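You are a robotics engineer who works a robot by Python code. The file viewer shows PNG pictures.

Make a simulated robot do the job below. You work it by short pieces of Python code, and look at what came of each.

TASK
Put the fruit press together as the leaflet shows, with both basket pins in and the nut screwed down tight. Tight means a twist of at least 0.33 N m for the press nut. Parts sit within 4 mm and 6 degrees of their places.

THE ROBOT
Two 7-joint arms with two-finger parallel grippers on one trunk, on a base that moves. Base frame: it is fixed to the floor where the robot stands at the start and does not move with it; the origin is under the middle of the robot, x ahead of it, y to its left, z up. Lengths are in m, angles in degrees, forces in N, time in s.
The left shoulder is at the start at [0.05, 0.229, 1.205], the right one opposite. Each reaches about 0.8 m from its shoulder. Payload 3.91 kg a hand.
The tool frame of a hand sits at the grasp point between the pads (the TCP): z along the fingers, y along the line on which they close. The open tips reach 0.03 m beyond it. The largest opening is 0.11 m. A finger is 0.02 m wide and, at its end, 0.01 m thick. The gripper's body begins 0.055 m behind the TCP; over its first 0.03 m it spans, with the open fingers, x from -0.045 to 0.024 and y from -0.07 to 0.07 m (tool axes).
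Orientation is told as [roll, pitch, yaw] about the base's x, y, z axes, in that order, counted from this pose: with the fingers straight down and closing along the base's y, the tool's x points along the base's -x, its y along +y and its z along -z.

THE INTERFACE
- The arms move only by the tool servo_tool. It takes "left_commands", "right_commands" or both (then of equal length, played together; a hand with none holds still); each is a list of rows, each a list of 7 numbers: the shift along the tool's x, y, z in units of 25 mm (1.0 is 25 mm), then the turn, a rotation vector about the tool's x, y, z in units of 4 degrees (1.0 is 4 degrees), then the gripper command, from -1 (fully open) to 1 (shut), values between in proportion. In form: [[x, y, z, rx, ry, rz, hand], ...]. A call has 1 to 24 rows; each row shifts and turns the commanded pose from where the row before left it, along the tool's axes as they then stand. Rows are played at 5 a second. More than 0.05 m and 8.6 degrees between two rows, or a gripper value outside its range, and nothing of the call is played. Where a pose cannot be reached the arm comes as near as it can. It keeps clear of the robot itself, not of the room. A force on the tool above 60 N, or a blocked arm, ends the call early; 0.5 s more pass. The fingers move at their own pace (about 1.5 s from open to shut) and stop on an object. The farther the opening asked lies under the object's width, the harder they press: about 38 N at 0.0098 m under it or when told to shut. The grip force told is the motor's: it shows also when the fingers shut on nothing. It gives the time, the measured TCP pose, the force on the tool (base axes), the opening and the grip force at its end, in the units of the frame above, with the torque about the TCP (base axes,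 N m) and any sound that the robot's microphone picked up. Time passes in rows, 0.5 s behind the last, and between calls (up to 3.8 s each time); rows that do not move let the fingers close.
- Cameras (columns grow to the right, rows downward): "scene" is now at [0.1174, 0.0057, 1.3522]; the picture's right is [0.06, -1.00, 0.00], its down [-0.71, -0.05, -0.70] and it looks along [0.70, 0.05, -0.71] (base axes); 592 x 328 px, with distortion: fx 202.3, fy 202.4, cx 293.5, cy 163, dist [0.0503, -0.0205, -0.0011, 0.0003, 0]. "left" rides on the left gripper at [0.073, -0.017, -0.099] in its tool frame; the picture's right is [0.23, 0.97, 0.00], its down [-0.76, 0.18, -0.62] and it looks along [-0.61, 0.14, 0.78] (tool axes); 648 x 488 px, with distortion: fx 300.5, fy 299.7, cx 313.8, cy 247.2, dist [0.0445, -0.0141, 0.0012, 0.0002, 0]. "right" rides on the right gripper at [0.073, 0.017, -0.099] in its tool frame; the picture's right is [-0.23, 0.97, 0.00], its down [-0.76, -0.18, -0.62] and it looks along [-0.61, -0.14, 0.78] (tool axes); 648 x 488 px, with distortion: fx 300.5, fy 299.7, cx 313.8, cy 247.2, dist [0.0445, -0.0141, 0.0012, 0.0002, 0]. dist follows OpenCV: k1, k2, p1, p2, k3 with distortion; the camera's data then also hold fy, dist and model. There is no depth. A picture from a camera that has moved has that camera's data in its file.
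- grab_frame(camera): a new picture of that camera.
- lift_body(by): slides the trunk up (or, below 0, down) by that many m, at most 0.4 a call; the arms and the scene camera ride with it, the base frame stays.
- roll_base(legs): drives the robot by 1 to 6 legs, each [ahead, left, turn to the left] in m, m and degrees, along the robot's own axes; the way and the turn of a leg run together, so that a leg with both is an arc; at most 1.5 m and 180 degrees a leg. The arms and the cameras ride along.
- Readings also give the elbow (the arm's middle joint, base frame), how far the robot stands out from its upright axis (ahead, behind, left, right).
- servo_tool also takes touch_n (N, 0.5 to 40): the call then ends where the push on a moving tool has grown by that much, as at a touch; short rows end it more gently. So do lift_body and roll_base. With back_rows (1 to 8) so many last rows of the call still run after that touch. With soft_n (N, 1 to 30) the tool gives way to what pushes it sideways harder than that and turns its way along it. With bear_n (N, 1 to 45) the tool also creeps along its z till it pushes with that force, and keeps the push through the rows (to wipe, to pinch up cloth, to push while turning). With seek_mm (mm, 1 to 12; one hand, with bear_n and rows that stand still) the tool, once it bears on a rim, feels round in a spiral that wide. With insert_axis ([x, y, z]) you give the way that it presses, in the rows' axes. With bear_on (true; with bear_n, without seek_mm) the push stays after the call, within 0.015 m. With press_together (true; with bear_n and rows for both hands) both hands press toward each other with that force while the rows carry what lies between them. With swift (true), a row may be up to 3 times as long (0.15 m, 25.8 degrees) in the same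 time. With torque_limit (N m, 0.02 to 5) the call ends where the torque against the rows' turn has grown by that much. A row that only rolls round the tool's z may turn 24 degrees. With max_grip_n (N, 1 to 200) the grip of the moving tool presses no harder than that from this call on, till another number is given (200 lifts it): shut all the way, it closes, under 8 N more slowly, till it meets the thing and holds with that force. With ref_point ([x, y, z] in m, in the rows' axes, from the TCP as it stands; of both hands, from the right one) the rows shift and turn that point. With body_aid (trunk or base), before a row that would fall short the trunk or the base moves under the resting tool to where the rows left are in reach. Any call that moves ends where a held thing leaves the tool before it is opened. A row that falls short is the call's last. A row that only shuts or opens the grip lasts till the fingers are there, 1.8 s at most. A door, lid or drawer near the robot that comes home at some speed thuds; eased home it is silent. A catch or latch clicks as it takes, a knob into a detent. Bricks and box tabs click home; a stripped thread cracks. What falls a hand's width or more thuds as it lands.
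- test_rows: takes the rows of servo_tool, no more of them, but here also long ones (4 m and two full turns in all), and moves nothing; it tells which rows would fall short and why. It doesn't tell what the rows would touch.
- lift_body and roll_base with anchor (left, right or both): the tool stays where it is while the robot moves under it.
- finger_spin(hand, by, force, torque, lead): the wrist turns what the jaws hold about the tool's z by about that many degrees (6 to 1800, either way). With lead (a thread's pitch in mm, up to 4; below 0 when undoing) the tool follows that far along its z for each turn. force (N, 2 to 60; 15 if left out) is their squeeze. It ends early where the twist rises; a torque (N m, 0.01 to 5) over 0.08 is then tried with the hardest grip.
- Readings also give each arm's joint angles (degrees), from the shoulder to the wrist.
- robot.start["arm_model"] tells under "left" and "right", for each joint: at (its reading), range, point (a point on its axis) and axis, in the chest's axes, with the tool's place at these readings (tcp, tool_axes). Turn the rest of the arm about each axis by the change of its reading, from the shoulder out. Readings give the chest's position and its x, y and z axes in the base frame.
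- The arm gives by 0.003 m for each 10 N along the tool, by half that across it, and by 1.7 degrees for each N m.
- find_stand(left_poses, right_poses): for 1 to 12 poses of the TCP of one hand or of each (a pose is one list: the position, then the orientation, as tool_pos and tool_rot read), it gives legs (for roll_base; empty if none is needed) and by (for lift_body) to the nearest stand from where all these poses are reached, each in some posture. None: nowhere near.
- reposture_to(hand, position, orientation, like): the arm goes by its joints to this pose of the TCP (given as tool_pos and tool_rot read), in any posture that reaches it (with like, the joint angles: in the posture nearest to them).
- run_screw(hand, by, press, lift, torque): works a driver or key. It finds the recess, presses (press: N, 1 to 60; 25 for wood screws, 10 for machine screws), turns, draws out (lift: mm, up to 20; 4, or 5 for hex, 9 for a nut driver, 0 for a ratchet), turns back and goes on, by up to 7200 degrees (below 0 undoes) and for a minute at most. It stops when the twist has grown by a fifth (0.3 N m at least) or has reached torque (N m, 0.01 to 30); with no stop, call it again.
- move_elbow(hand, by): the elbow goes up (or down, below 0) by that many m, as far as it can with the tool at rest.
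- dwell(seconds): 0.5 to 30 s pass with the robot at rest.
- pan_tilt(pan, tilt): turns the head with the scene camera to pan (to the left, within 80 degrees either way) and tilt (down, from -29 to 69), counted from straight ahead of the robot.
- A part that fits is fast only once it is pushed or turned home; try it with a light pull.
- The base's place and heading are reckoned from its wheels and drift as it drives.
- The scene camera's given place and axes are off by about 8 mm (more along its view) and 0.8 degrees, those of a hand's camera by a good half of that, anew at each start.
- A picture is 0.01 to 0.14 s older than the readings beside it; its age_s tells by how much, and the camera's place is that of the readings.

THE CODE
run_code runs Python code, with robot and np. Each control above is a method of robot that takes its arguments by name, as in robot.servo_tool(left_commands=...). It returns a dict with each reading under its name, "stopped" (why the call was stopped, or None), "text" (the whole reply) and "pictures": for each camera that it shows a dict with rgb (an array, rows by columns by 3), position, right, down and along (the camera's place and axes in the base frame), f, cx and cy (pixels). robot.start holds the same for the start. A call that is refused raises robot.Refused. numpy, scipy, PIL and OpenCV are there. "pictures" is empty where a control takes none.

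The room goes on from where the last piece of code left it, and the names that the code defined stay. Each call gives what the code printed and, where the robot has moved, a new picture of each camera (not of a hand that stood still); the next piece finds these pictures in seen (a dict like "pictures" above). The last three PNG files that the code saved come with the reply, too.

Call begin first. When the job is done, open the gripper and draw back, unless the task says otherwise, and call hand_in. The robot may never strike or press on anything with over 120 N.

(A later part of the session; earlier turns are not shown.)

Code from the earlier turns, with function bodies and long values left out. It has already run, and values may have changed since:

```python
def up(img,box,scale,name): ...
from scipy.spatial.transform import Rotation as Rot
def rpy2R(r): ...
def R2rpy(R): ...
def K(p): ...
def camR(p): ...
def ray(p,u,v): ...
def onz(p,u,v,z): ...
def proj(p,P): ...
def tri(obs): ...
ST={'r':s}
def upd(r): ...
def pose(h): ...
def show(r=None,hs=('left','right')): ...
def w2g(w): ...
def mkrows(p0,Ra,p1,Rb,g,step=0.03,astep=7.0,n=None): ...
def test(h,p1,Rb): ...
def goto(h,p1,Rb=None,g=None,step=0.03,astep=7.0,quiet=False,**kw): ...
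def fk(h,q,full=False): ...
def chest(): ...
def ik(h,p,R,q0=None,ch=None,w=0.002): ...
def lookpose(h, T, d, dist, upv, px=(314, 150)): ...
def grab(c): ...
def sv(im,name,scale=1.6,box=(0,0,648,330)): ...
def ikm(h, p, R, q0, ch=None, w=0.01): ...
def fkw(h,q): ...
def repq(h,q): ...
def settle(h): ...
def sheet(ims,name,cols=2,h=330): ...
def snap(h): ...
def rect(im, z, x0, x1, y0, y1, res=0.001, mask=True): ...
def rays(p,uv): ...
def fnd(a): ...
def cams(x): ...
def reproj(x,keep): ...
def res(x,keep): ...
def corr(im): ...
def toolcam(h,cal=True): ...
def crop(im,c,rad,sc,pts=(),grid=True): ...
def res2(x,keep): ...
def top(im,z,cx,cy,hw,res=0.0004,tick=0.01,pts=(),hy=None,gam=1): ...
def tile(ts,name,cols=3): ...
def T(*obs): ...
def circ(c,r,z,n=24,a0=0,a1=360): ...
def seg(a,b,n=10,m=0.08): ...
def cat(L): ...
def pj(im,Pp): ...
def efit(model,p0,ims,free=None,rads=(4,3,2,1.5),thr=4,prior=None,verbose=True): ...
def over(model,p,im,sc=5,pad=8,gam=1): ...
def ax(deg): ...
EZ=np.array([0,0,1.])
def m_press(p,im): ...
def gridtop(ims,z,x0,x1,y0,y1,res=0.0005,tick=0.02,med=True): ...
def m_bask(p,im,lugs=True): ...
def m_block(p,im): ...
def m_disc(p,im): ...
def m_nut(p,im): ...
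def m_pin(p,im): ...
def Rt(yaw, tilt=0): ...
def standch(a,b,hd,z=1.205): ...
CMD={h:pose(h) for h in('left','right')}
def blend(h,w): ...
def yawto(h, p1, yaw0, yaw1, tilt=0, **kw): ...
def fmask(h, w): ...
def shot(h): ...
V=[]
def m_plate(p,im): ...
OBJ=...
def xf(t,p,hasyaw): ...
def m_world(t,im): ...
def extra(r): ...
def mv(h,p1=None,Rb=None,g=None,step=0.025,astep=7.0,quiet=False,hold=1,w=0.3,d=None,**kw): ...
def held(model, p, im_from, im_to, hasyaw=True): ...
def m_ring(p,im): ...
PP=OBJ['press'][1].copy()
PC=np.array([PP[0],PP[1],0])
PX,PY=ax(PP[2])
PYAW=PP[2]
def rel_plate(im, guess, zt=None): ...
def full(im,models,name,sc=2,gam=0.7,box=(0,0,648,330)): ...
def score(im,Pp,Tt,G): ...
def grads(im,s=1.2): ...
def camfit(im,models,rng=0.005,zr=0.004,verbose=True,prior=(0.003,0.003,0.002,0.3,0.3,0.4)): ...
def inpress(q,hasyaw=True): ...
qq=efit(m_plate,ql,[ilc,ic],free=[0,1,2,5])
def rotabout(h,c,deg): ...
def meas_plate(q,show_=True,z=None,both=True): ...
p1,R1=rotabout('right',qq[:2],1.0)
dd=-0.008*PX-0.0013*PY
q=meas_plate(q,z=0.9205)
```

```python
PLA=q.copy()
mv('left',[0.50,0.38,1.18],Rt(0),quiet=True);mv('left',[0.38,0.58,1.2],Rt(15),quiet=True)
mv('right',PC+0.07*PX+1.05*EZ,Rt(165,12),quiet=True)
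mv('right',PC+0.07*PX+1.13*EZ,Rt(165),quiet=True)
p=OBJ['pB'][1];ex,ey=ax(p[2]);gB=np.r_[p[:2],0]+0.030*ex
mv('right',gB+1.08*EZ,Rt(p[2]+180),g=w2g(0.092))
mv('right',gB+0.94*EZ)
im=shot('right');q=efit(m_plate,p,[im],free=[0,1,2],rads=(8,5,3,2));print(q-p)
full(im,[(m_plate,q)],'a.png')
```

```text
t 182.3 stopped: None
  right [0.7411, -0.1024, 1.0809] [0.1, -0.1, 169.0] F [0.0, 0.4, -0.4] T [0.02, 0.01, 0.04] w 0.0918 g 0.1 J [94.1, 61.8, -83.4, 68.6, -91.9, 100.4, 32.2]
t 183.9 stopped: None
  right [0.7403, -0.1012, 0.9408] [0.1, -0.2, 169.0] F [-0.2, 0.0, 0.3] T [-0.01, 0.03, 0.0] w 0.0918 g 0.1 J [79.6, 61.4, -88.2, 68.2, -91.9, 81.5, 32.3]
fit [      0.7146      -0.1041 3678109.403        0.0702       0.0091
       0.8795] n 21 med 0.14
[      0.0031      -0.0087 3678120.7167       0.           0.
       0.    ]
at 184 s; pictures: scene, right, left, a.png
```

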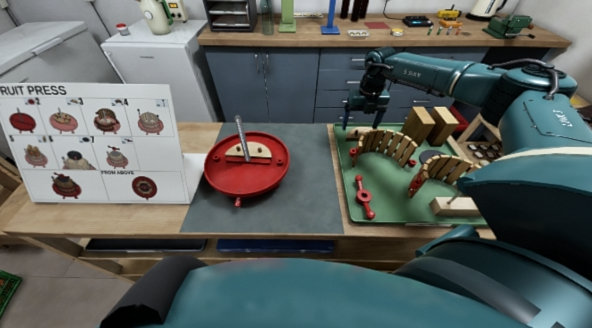

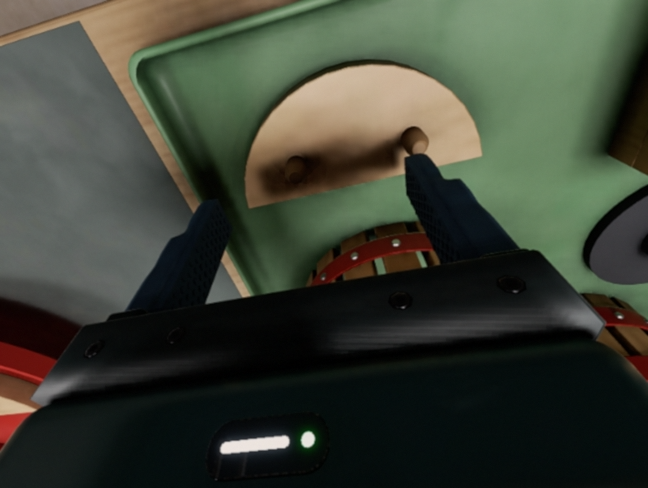

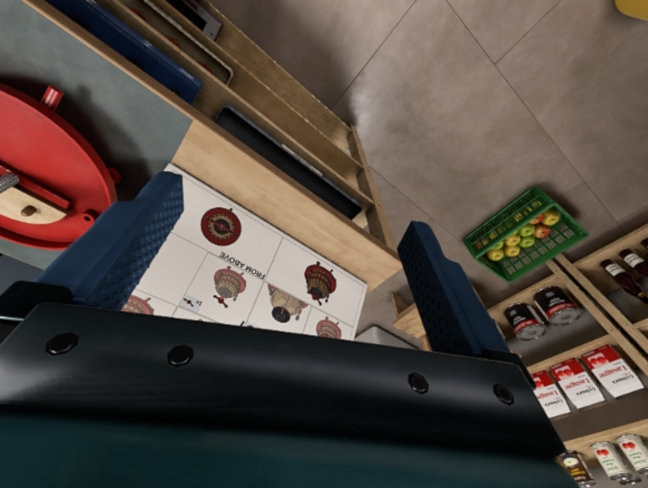

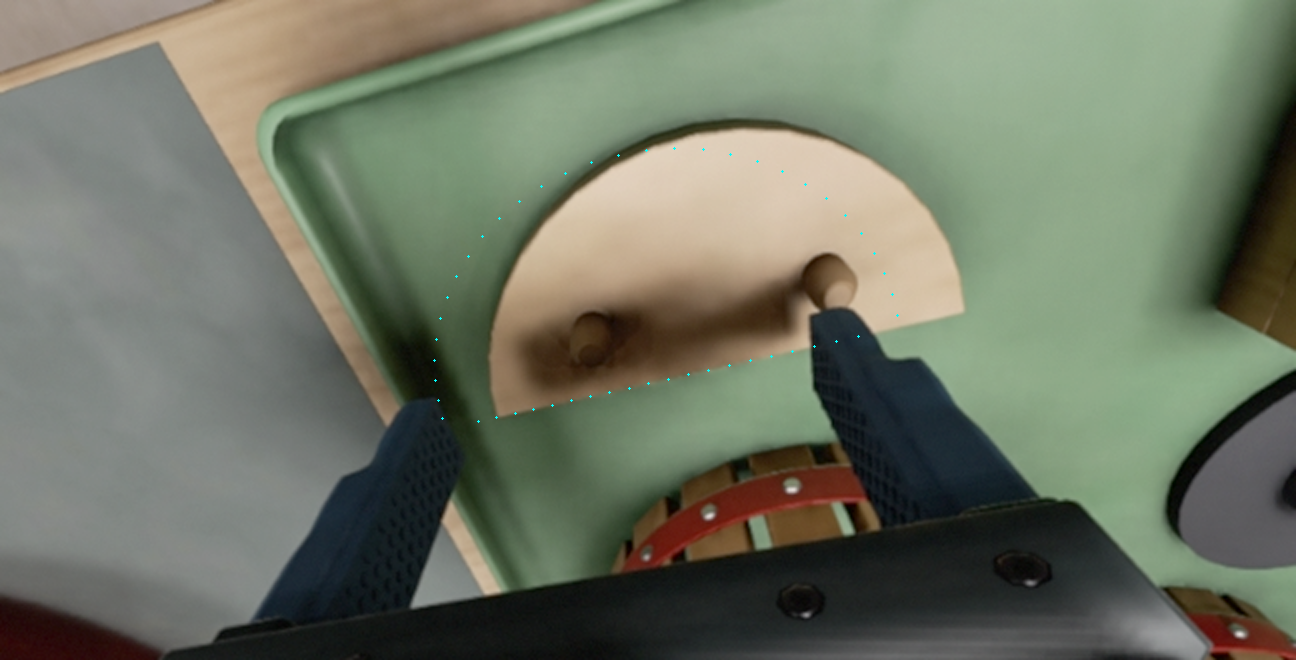

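```python
def m_pts(p,im): return np.array(p),np.tile([1.,0,0],(len(p),1))
full(im,[(m_plate,p),(m_disc,OBJ['disc'][1]),(m_press,PP),(m_pts,[[0.826,-0.047,0.872],[0.745,-0.280,0.8625],[0.665,-0.266,0.8625]])],'a.png',box=(0,0,648,420))
print(im['position'],im['tp'],R2rpy(im['tR']),ST['r']['robot x, y, heading'],ST['r']['chest position'])
full(V[0],[(m_plate,p)],'b.png')
print(onz(im,248,208,0.88),onz(im,482,156,0.88))
```

```text
[ 0.8074 -0.1336  1.0433] [ 0.7403 -0.1012  0.9408] [  0.1  -0.2 169. ] [0.129, 0.2352, 14.5] [0.1287, 0.234, 1.206]
[ 0.7335 -0.0547  0.88  ] [ 0.7076 -0.191   0.88  ]
at 184 s; pictures: a.png, b.png
```

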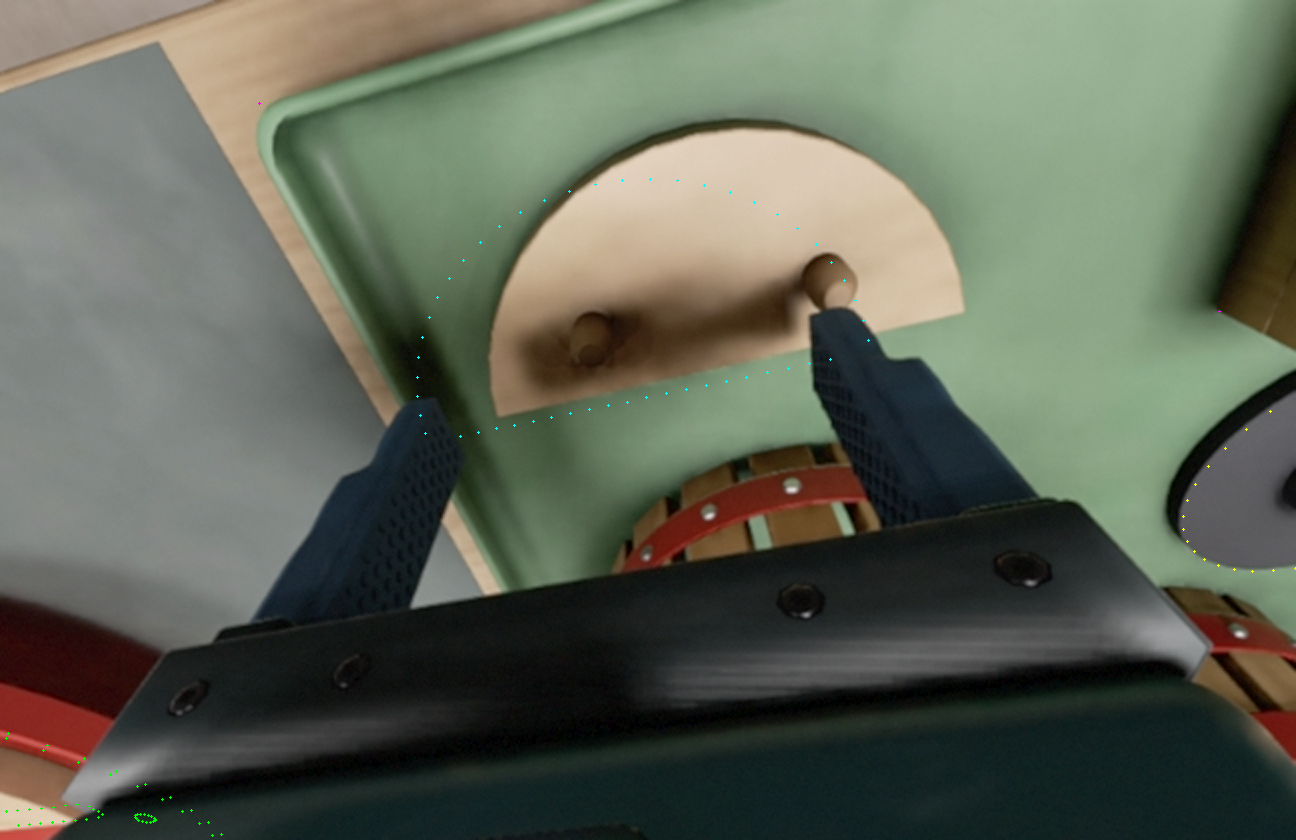

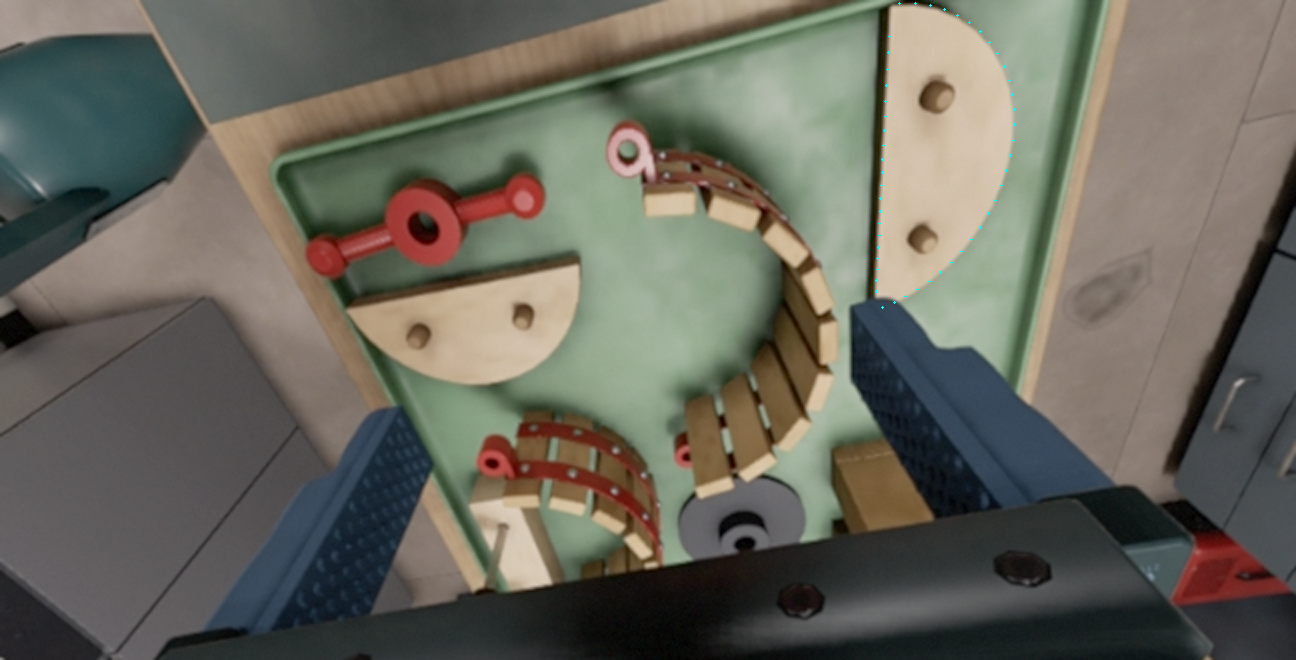

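```python
g0=p.copy();g0[:2]=np.array([0.7205,-0.1228])-0.0092*ex[:2]
q=efit(m_plate,g0,[im],free=[0,1,2],rads=(6,4,3,2),prior=[0.01,0.01,5,1,1,1])
ex,ey=ax(q[2]);gB=np.r_[q[:2],0]+0.030*ex
mv('right',gB+0.94*EZ,Rt(q[2]+180),step=0.01)
im=shot('right');q=efit(m_plate,q,[im],free=[0,1,2],rads=(6,4,3,2),prior=[0.01,0.01,5,1,1,1])
def intool(im,P_): return im['tR'].T@(np.array(P_)-(im['position']-im['tR']@toolcam(im['hand'])['position']))
ex,ey=ax(q[2]);print('peg centre in tool frame',intool(im,np.r_[q[:2],0.88]+0.03*ex))
full(im,[(m_plate,q)],'a.png')
```

```text
fit [  0.7111  -0.1209 -10.936    0.0702   0.0091   0.8795] n 48 med 0.21
t 185.4 stopped: None
  right [0.7402, -0.1282, 0.9408] [0.1, 0.4, 169.1] F [0.1, -0.1, -0.2] T [-0.01, 0.01, 0.04] w 0.0918 g 0.0 J [79.2, 63.2, -87.7, 66.2, -91.7, 81.0, 28.4]
fit [  0.7105  -0.1207 -10.9361   0.0702   0.0091   0.8795] n 4 med 0.0
peg centre in tool frame [-0.001  -0.0013  0.0611]
at 185 s; pictures: scene, right, a.png
```

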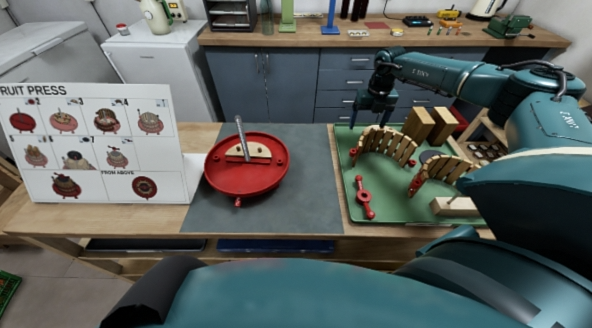

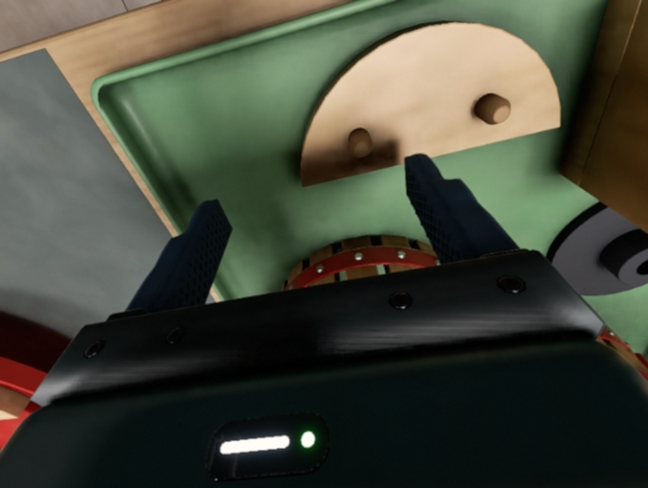

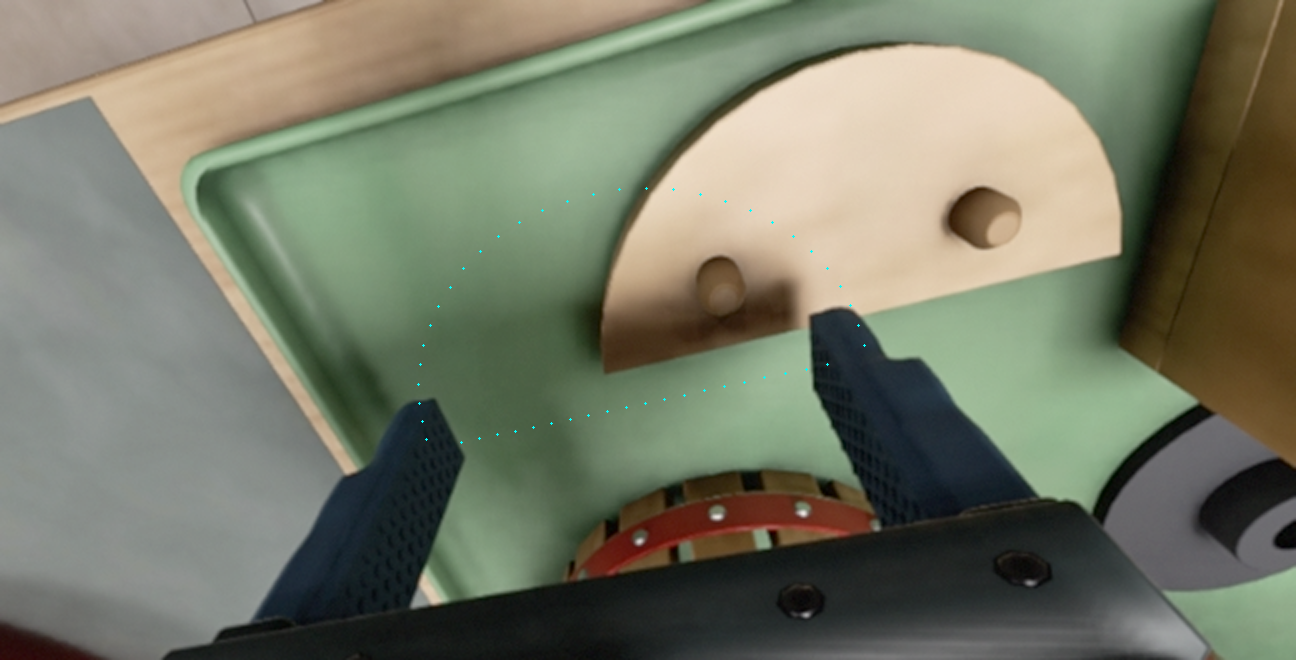

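```python
print(onz(im,302,186,0.88),onz(im,561,127,0.88))
mv('right',d=[0,0,0.07])
i1=shot('right');r=upd(robot.dwell(seconds=3));print(extra(r));i2=shot('right')
print(np.abs(i1['rgb'].astype(int)-i2['rgb']).mean())
sheet([i1,i2],'a.png')
```

```text
[ 0.7337 -0.1186  0.88  ] [ 0.7073 -0.2558  0.88  ]
t 186.6 stopped: None
  right [0.7409, -0.1276, 1.0096] [0.1, 0.4, 169.0] F [-0.1, -0.4, -0.6] T [0.06, 0.01, -0.01] w 0.0918 g 0.1 J [86.1, 64.4, -85.0, 68.1, -92.3, 90.4, 29.0]
[]
3.459014285232409
at 190 s; pictures: scene, right, a.png
```

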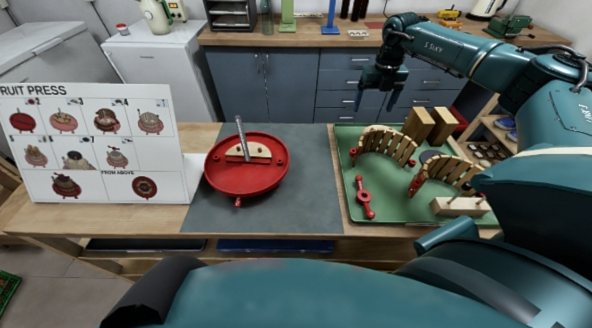

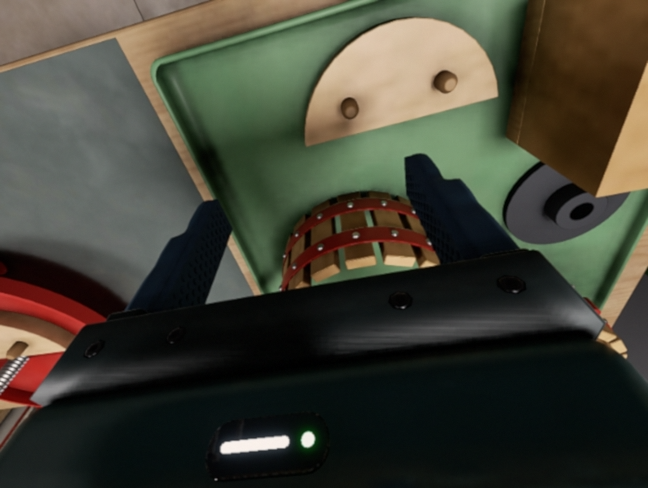

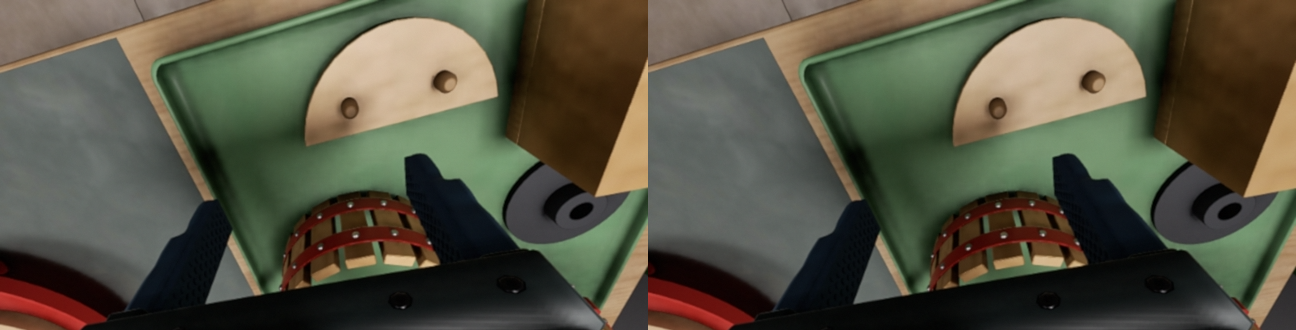

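```python
PRI=[0.01,0.01,5,1,1,0.003]
g0=p.copy();g0[:2]=np.array([0.7205,-0.1872])-0.0092*ex[:2]
q=efit(m_plate,g0,[i2],free=[0,1,2],rads=(6,4,3,2),prior=PRI)
ex,ey=ax(q[2]);gB=np.r_[q[:2],0]+0.030*ex
mv('right',gB+1.01*EZ,Rt(q[2]+180),g=w2g(0.09))
mv('right',gB+0.94*EZ,step=0.015,touch_n=5)
im=shot('right');q=efit(m_plate,q,[im],free=[0,1,2],rads=(6,4,3,2),prior=PRI)
ex,ey=ax(q[2]);print('peg centre in tool frame',intool(im,np.r_[q[:2],0.88]+0.03*ex))
full(im,[(m_plate,q)],'a.png')
```

```text
fit [  0.7112  -0.1846 -10.3321   0.0702   0.0091   0.8795] n 53 med 0.26
t 190.7 stopped: None
  right [0.7398, -0.1885, 1.0115] [0.1, -0.3, 169.5] F [1.0, -1.0, 0.0] T [-0.01, 0.04, -0.03] w 0.0897 g 0.0 J [86.0, 66.2, -84.3, 59.0, -92.4, 91.1, 17.6]
t 193.9 stopped: None
  right [0.7414, -0.188, 0.9395] [0.1, -0.3, 169.4] F [0.6, -0.2, -0.4] T [-0.03, -0.02, 0.02] w 0.0897 g 0.0 J [79.2, 64.6, -88.4, 56.7, -89.4, 80.8, 16.9]
fit [  0.7119  -0.1834 -10.1237   0.0702   0.0091   0.8795] n 44 med 0.25
peg centre in tool frame [0.0009 0.0006 0.0594]
at 194 s; pictures: scene, right, a.png
```

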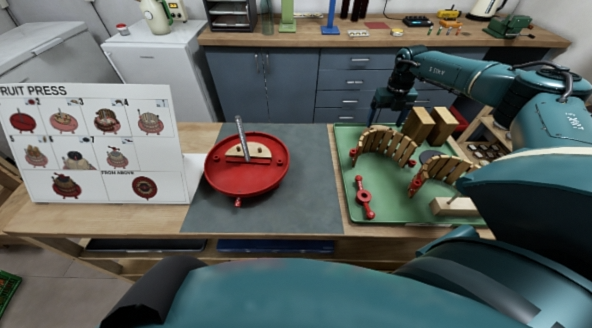

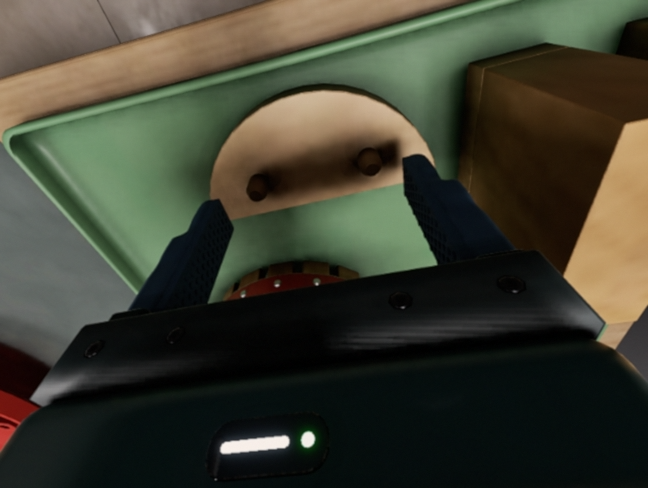

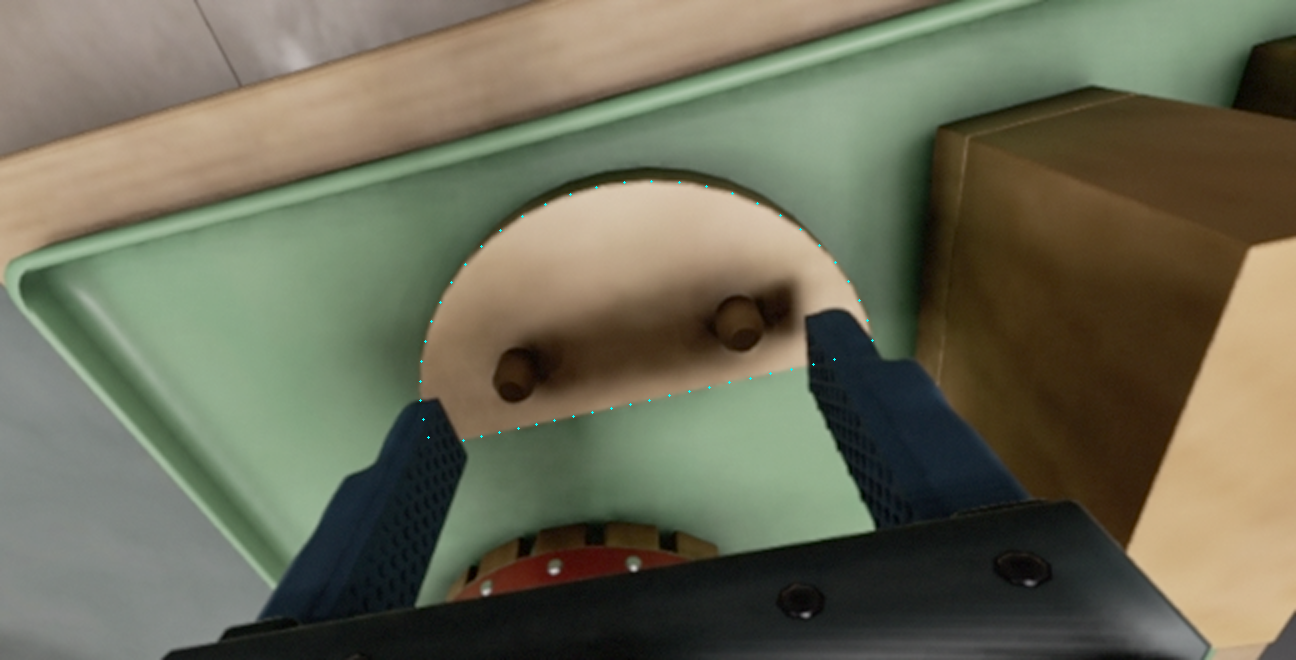

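```python
r=mv('right',gB+0.918*EZ,step=0.005,touch_n=4)
r=mv('right',gB+0.906*EZ,step=0.002,touch_n=3)
im=shot('right');q=efit(m_plate,q,[im],free=[0,1,2],rads=(6,4,3,2),prior=PRI)
ex,ey=ax(q[2]);e=intool(im,np.r_[q[:2],0.88]+0.03*ex);print('peg centre in tool frame',e)
if np.abs(e[:2]).max()<0.003:
    mv('right',g=w2g(0.06),max_grip_n=25,hold=5)
    mv('right',d=[0,0,0.02],step=0.005)
    mv('right',d=[0,0,0.10],step=0.02)
```

```text
t 195.3 stopped: None
  right [0.74, -0.1914, 0.9163] [0.1, -0.3, 169.4] F [0.1, 1.0, 0.1] T [0.01, 0.02, -0.03] w 0.0897 g 0.0 J [76.4, 63.5, -88.5, 54.7, -88.8, 78.1, 15.9]
   >> ["stopped in row 5 (right hand): the force on the tool changed by as much as was asked; the commanded pose now lies on the row's line, as far along as the tool got"]
t 196.7 stopped: stopped in row 5 (right hand): the force on the tool changed by as much as was asked; the commanded pose now lies on the row's line, as far along as the tool got
  right [0.7407, -0.1894, 0.9126] [0.1, -0.3, 169.4] F [-0.8, -0.2, -0.2] T [0.03, -0.04, 0.0] w 0.0897 g 0.0 J [75.9, 63.2, -88.4, 54.4, -88.7, 77.5, 15.9]
fit [  0.7102  -0.184  -10.167    0.0702   0.0091   0.8795] n 38 med 0.08
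peg centre in tool frame [-0.0006  0.0007  0.0332]
t 198.7 stopped: None
  right [0.7413, -0.1883, 0.9127] [0.0, -0.3, 169.5] F [0.0, 0.5, 0.3] T [0.03, 0.0, -0.02] w 0.0749 g 21.8 J [75.9, 63.4, -88.4, 54.8, -88.8, 77.5, 16.1]
t 199.8 stopped: None
  right [0.7402, -0.1891, 0.9337] [0.1, -0.2, 169.4] F [-0.1, 0.2, -0.8] T [0.02, -0.01, -0.02] w 0.0749 g 22.5 J [78.0, 64.3, -87.9, 56.1, -89.5, 80.1, 16.6]
t 201.2 stopped: None
  right [0.7407, -0.188, 1.0335] [0.0, -0.3, 169.5] F [0.0, 0.4, -0.6] T [-0.06, 0.01, -0.05] w 0.0749 g 21.7 J [89.1, 65.8, -84.5, 58.6, -92.7, 93.9, 17.5]
at 201 s; pictures: scene, right
```

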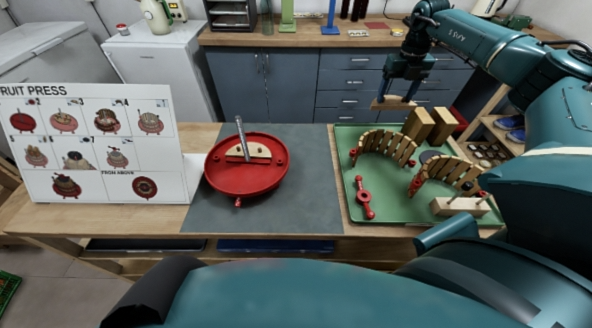

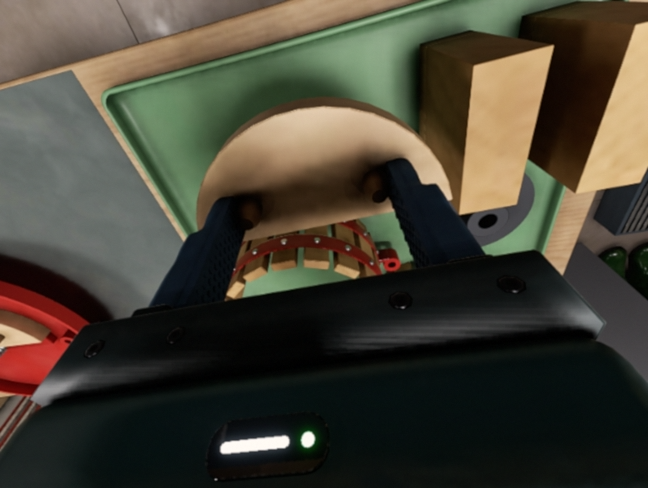

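```python
mv('right',[0.66,-0.03,1.10],Rt(-120),quiet=True)
mv('right',[0.58,0.15,1.14],Rt(-15),quiet=True)
mv('right',PC-0.066*PX+1.14*EZ,Rt(PYAW),quiet=True)
mv('right',PC-0.066*PX+1.05*EZ)
mv('right',PC-0.066*PX+0.975*EZ,step=0.01,touch_n=5)
im=shot('right');ic=camfit(im,[(m_press,PP)])
q=np.array([*(PC-0.036*PX)[:2],PYAW+180,0.07,0.0092,ic['tp'][2]-0.0332])
q=efit(m_plate,q,[ic],free=[0,1,2],rads=(10,6,4,3,2),prior=PRI);print(inpress(q))
full(ic,[(m_press,PP),(m_plate,q),(m_plate,PLA)],'a.png')
```

```text
!! off by [-0.0021 -0.0006  0.0036]
t 210.4 stopped: None
  right [0.5968, 0.2936, 1.0479] [0.2, -0.2, -14.9] F [-0.2, -0.5, -0.2] T [0.02, -0.01, -0.02] w 0.0749 g 22.1 J [92.7, 23.0, -87.6, 92.1, -87.7, 93.3, -81.4]
t 213.7 stopped: None
  right [0.5927, 0.2954, 0.9731] [0.2, -0.2, -14.9] F [0.5, 0.7, -1.0] T [0.03, 0.01, 0.03] w 0.0749 g 21.7 J [86.6, 22.7, -92.8, 92.3, -93.7, 85.9, -80.8]
camera correction mm/deg [ 1.7481  0.0325  1.9901  0.2573  0.3129 -0.3934]
fit [  0.6232   0.2876 166.4026   0.07     0.0092   0.9399] n 38 med 0.52
[-36.5    0.09   1.48]
at 214 s; pictures: scene, right, a.png
```

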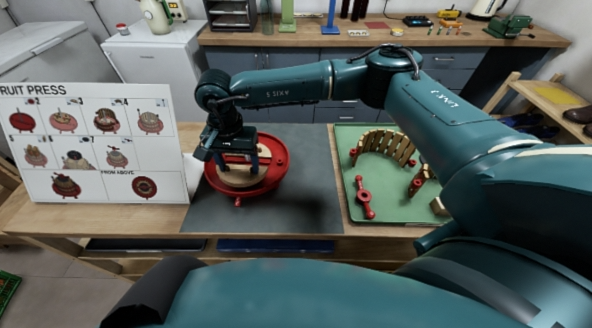

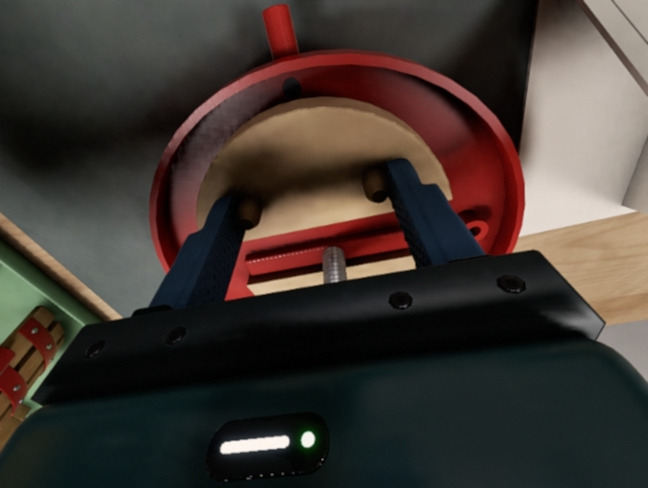

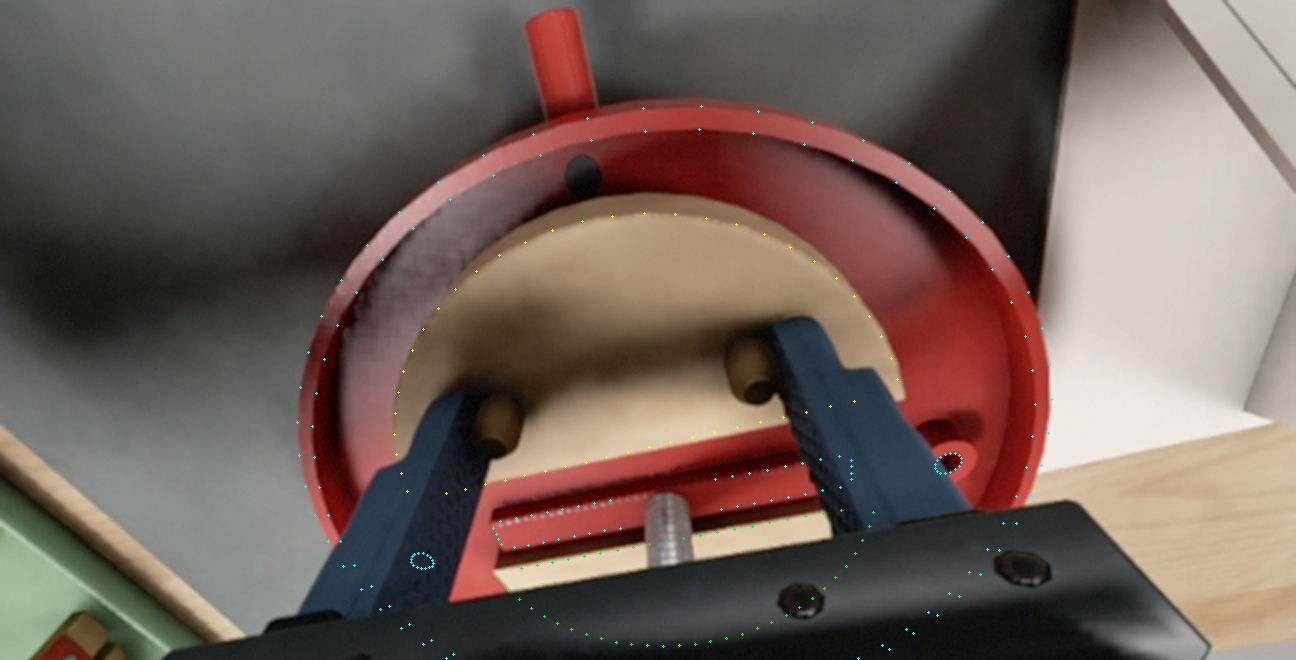

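```python
r=mv('right',d=[0,0,-0.028],step=0.002,touch_n=4)
zc=pose('right')[0][2]-0.0325;pxy=CMD['right'][0]*[1,1,0]
mv('right',g=w2g(0.092),hold=3)
mv('right',d=[0,0,0.005])
Rg_=Rt(PYAW,22);cor=pxy-0.005*PX+(zc+0.0015)*EZ;tcp=cor-Rg_@np.array([0.01,0,0.0325])
mv('right',tcp+0.004*EZ,Rg_,astep=3)
mv('right',tcp,Rg_,step=0.002,touch_n=4)
im=shot('right');ic=camfit(im,[(m_press,PP),(m_plate,PLA)]);q[5]=0.920
q=efit(m_plate,q,[ic],free=[0,1,2],rads=(8,6,4,3,2),prior=PRI);print(inpress(q))
ex,ey=ax(q[2]);print('peg centre in tool frame',intool(ic,np.r_[q[:2],0.92]+0.03*ex))
full(ic,[(m_press,PP),(m_plate,q),(m_plate,PLA)],'a.png')
```

```text
>> ["stopped in row 13 (right hand): the force on the tool changed by as much as was asked; the commanded pose now lies on the row's line, as far along as the tool got"]
t 216.9 stopped: stopped in row 13 (right hand): the force on the tool changed by as much as was asked; the commanded pose now lies on the row's line, as far along as the tool got
  right [0.5951, 0.2955, 0.9534] [0.2, -0.2, -14.9] F [-0.3, 1.3, -0.3] T [-0.04, -0.01, -0.02] w 0.0749 g 21.9 J [84.6, 22.4, -94.0, 91.4, -95.5, 84.0, -81.2]
t 218.1 stopped: None
  right [0.5951, 0.2955, 0.9534] [0.2, -0.2, -14.9] F [-0.1, 0.7, -1.3] T [0.02, 0.03, 0.05] w 0.092 g 0.1 J [84.6, 22.3, -94.0, 91.4, -95.5, 84.0, -81.2]
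t 218.6 stopped: None
  right [0.595, 0.2954, 0.9584] [0.2, -0.2, -14.9] F [0.2, 0.7, -0.6] T [-0.03, 0.02, 0.0] w 0.092 g 0.2 J [85.1, 22.4, -93.7, 91.6, -95.1, 84.5, -81.1]
t 220.6 stopped: None
  right [0.5864, 0.298, 0.9614] [0.0, -22.1, -15.2] F [-0.3, 0.3, 0.2] T [0.0, 0.03, 0.01] w 0.092 g 0.0 J [89.1, 18.4, -101.5, 102.7, -113.6, 88.2, -63.4]
t 221.6 stopped: None
  right [0.5868, 0.299, 0.9553] [0.0, -22.1, -15.2] F [-0.3, -1.0, 0.3] T [0.01, 0.01, 0.0] w 0.092 g 0.1 J [88.7, 18.3, -101.8, 102.3, -114.0, 87.8, -63.4]
camera correction mm/deg [ 0.4248  2.3663  0.0011  0.1072 -0.1057 -0.933 ]
fit [  0.6235   0.2882 163.4274   0.07     0.0092   0.92  ] n 40 med 0.35
[-36.38   0.84  -1.49]
peg centre in tool frame [ 0.0056 -0.0013  0.0361]
at 222 s; pictures: scene, right, a.png
```

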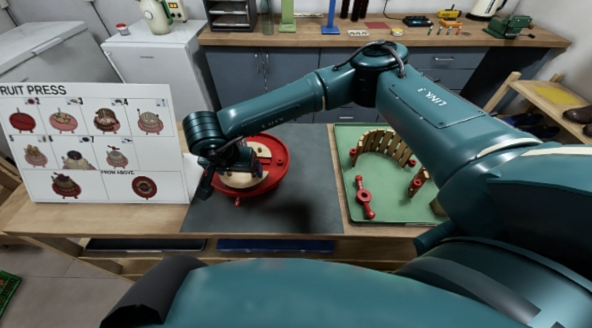

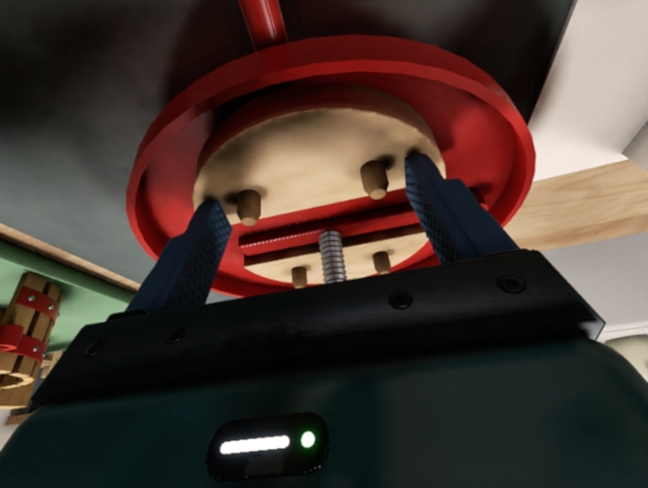

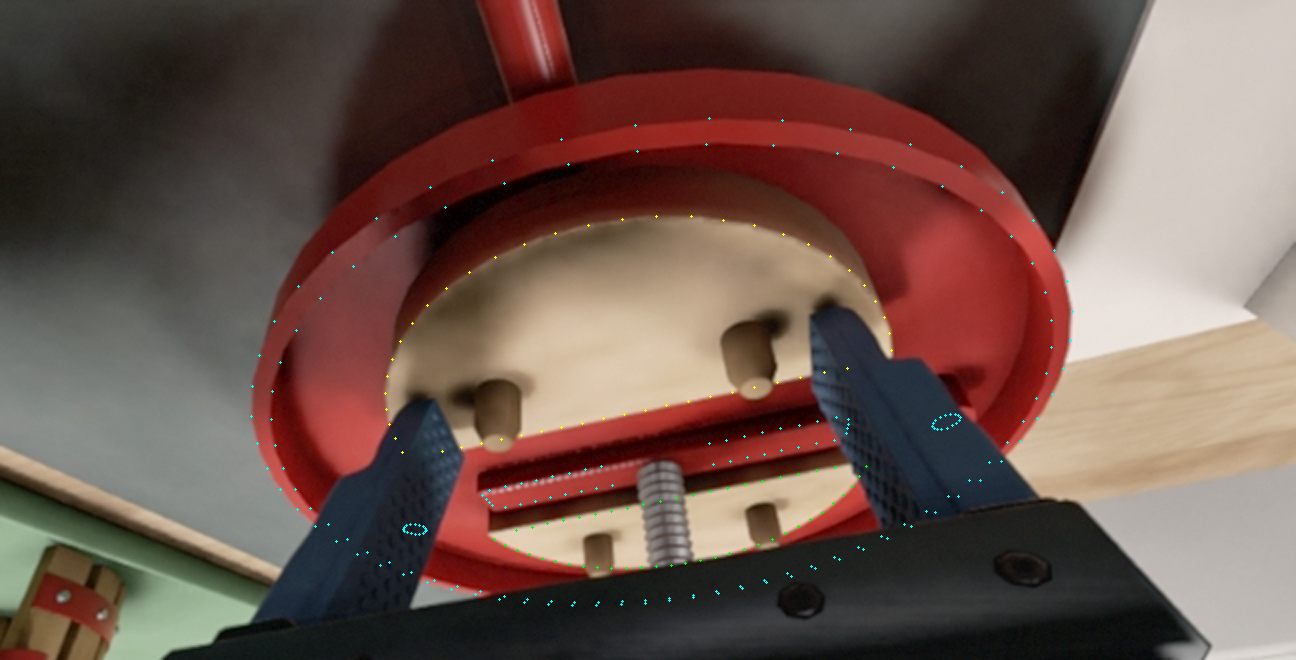

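```python
def m_dish(p,im):
    cx,cy,yaw,ds,zs,rh,ro,zr,ri=p[:9];c=np.array([cx,cy,0]);ex,ey=ax(yaw);L=[]
    for sg in(-1,1): L+=[circ(c+sg*ds*ey,rh,zs,24),circ(c+sg*ds*ey,0.009,zs,16)]
    L+=[circ(c,ro,zr,70),circ(c,ri,zr,70)]
    return cat(L)
def m_plate2(p,im):
    # plate with peg tips
    cx,cy,yaw,R_,off,zt=p[:6];c=np.array([cx,cy,0]);ex,ey=ax(yaw)
    return cat([m_plate(p,im)]+[circ(c+PEG[0]*ex+sg*PEG[1]*ey,PEG[2],zt+PEG[3],10) for sg in(-1,1)])
PEG=[0.030,0.032,0.003,0.016]
def meas1(q,z=None,ref=None,name='a.png'):
    ref=ref or [(m_dish,PP),(m_plate,PLA)]
    a=camfit(shot('right'),ref);q=np.array(q,float)
    if z:q[5]=z
    q=efit(m_plate,q,[a],free=[0,1,2],rads=(8,5,3,2,1.5),prior=PRI);print(inpress(q))
    if name: full(a,ref+[(m_plate2,q)],name)
    return q,a
mv('right',g=w2g(0.06),max_grip_n=25,hold=5)
mv('right',d=[0,0,0.003],step=0.002)
mv('right',d=0.029*PX-0.0005*PY,step=0.005,touch_n=4)
q[:2]+=(0.029*PX)[:2];q,a=meas1(q,z=0.9228)
```

```text
t 223.8 stopped: None
  right [0.5869, 0.2989, 0.9552] [0.0, -22.1, -15.2] F [-0.1, 0.0, -0.5] T [-0.01, 0.0, 0.05] w 0.075 g 22.5 J [88.7, 18.3, -101.9, 102.3, -114.0, 87.7, -63.5]
t 224.5 stopped: None
  right [0.5877, 0.2975, 0.9584] [0.0, -22.1, -15.2] F [-0.2, -0.5, -0.8] T [0.0, 0.0, 0.0] w 0.075 g 22.3 J [88.9, 18.4, -101.6, 102.4, -113.7, 88.0, -63.6]
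t 226.1 stopped: None
  right [0.6163, 0.289, 0.9585] [0.2, -22.0, -15.1] F [0.0, 0.1, -1.0] T [-0.02, 0.02, -0.03] w 0.075 g 22.0 J [89.2, 20.2, -101.6, 98.7, -113.5, 85.9, -68.6]
camera correction mm/deg [-0.8344  0.0999  0.1952 -0.0357  0.1571  0.058 ]
fit [  0.6526   0.2791 167.518    0.07     0.0092   0.9228] n 38 med 0.31
[-5.95 -0.41  2.6 ]
at 226 s; pictures: scene, right, a.png
```

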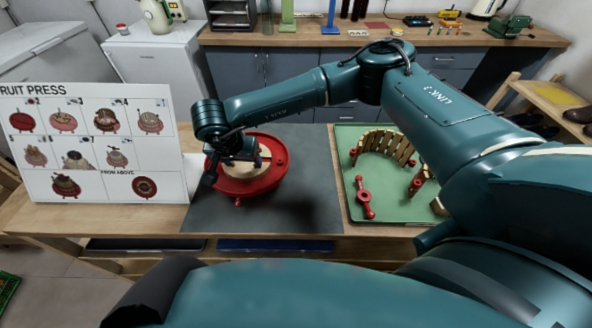

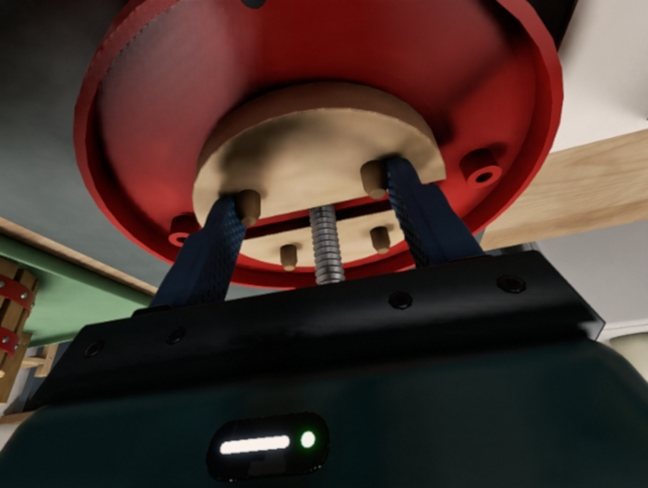

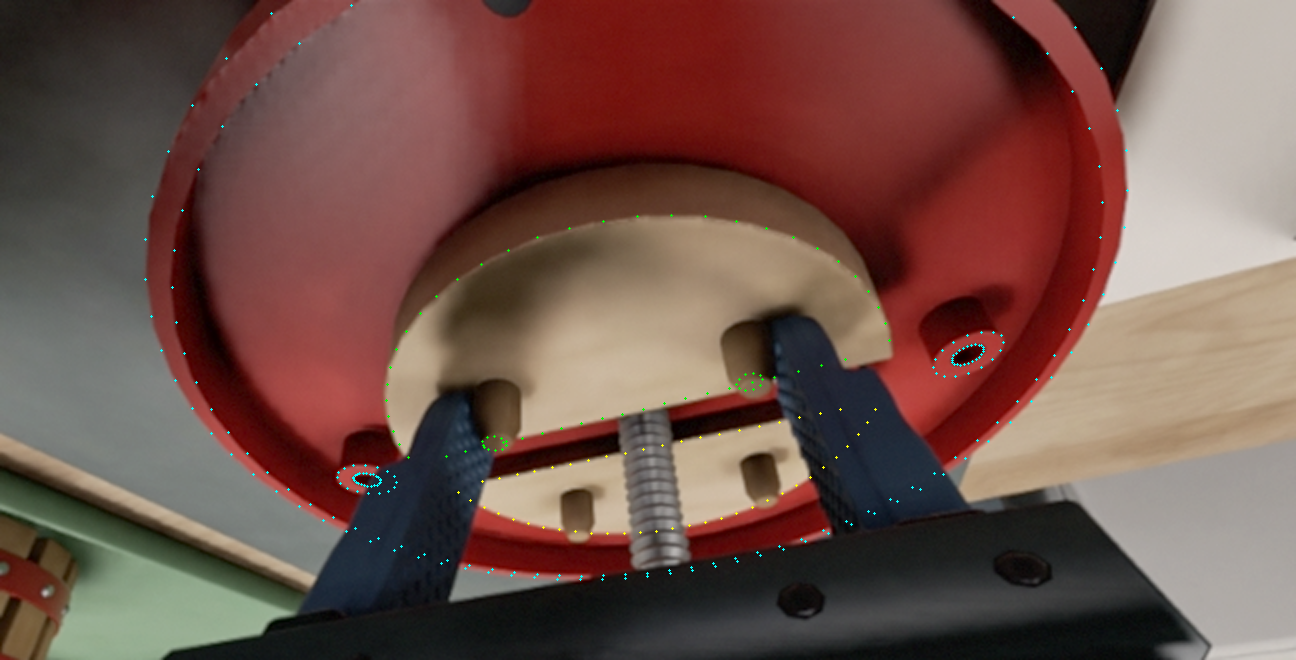

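```python
def pf(P_): d=np.array(P_,float)-PC;return np.array([d@PX*1e3,d@PY*1e3]).round(2)
for z in(0.937,0.939,0.941):
    A=pf(onz(a,498.5/2-.25,441.5/2-.25,z));B=pf(onz(a,755/2-.25,387/2-.25,z));print(z,A,B,np.degrees(np.arctan2(A[0]-B[0],B[1]-A[1])))
print('corner',pf(onz(a,890/2,357/2,0.9228)),pf(onz(a,520/2,437/2,0.9228)))
for z in(0.934,0.936,0.938): print(z,pf(onz(a,579/2,534/2,z)),pf(onz(a,764/2,499/2,z)))
tile([crop(a,(315,215),95,7)],'a.png',1)
```

```text
0.937 [-32.47 -33.52] [-32.68  31.67] 0.18456929097199226
0.939 [-35.07 -32.37] [-35.27  31.39] 0.17972268380728648
0.941 [-37.66 -31.22] [-37.86  31.11] 0.1838459261236923
corner [-14.54  69.29] [-13.78 -34.96]
0.934 [ 32.75 -31.48] [31.74 32.92]
0.936 [ 28.85 -30.41] [27.86 32.61]
0.938 [ 24.95 -29.34] [23.98 32.31]
at 226 s; pictures: a.png
```

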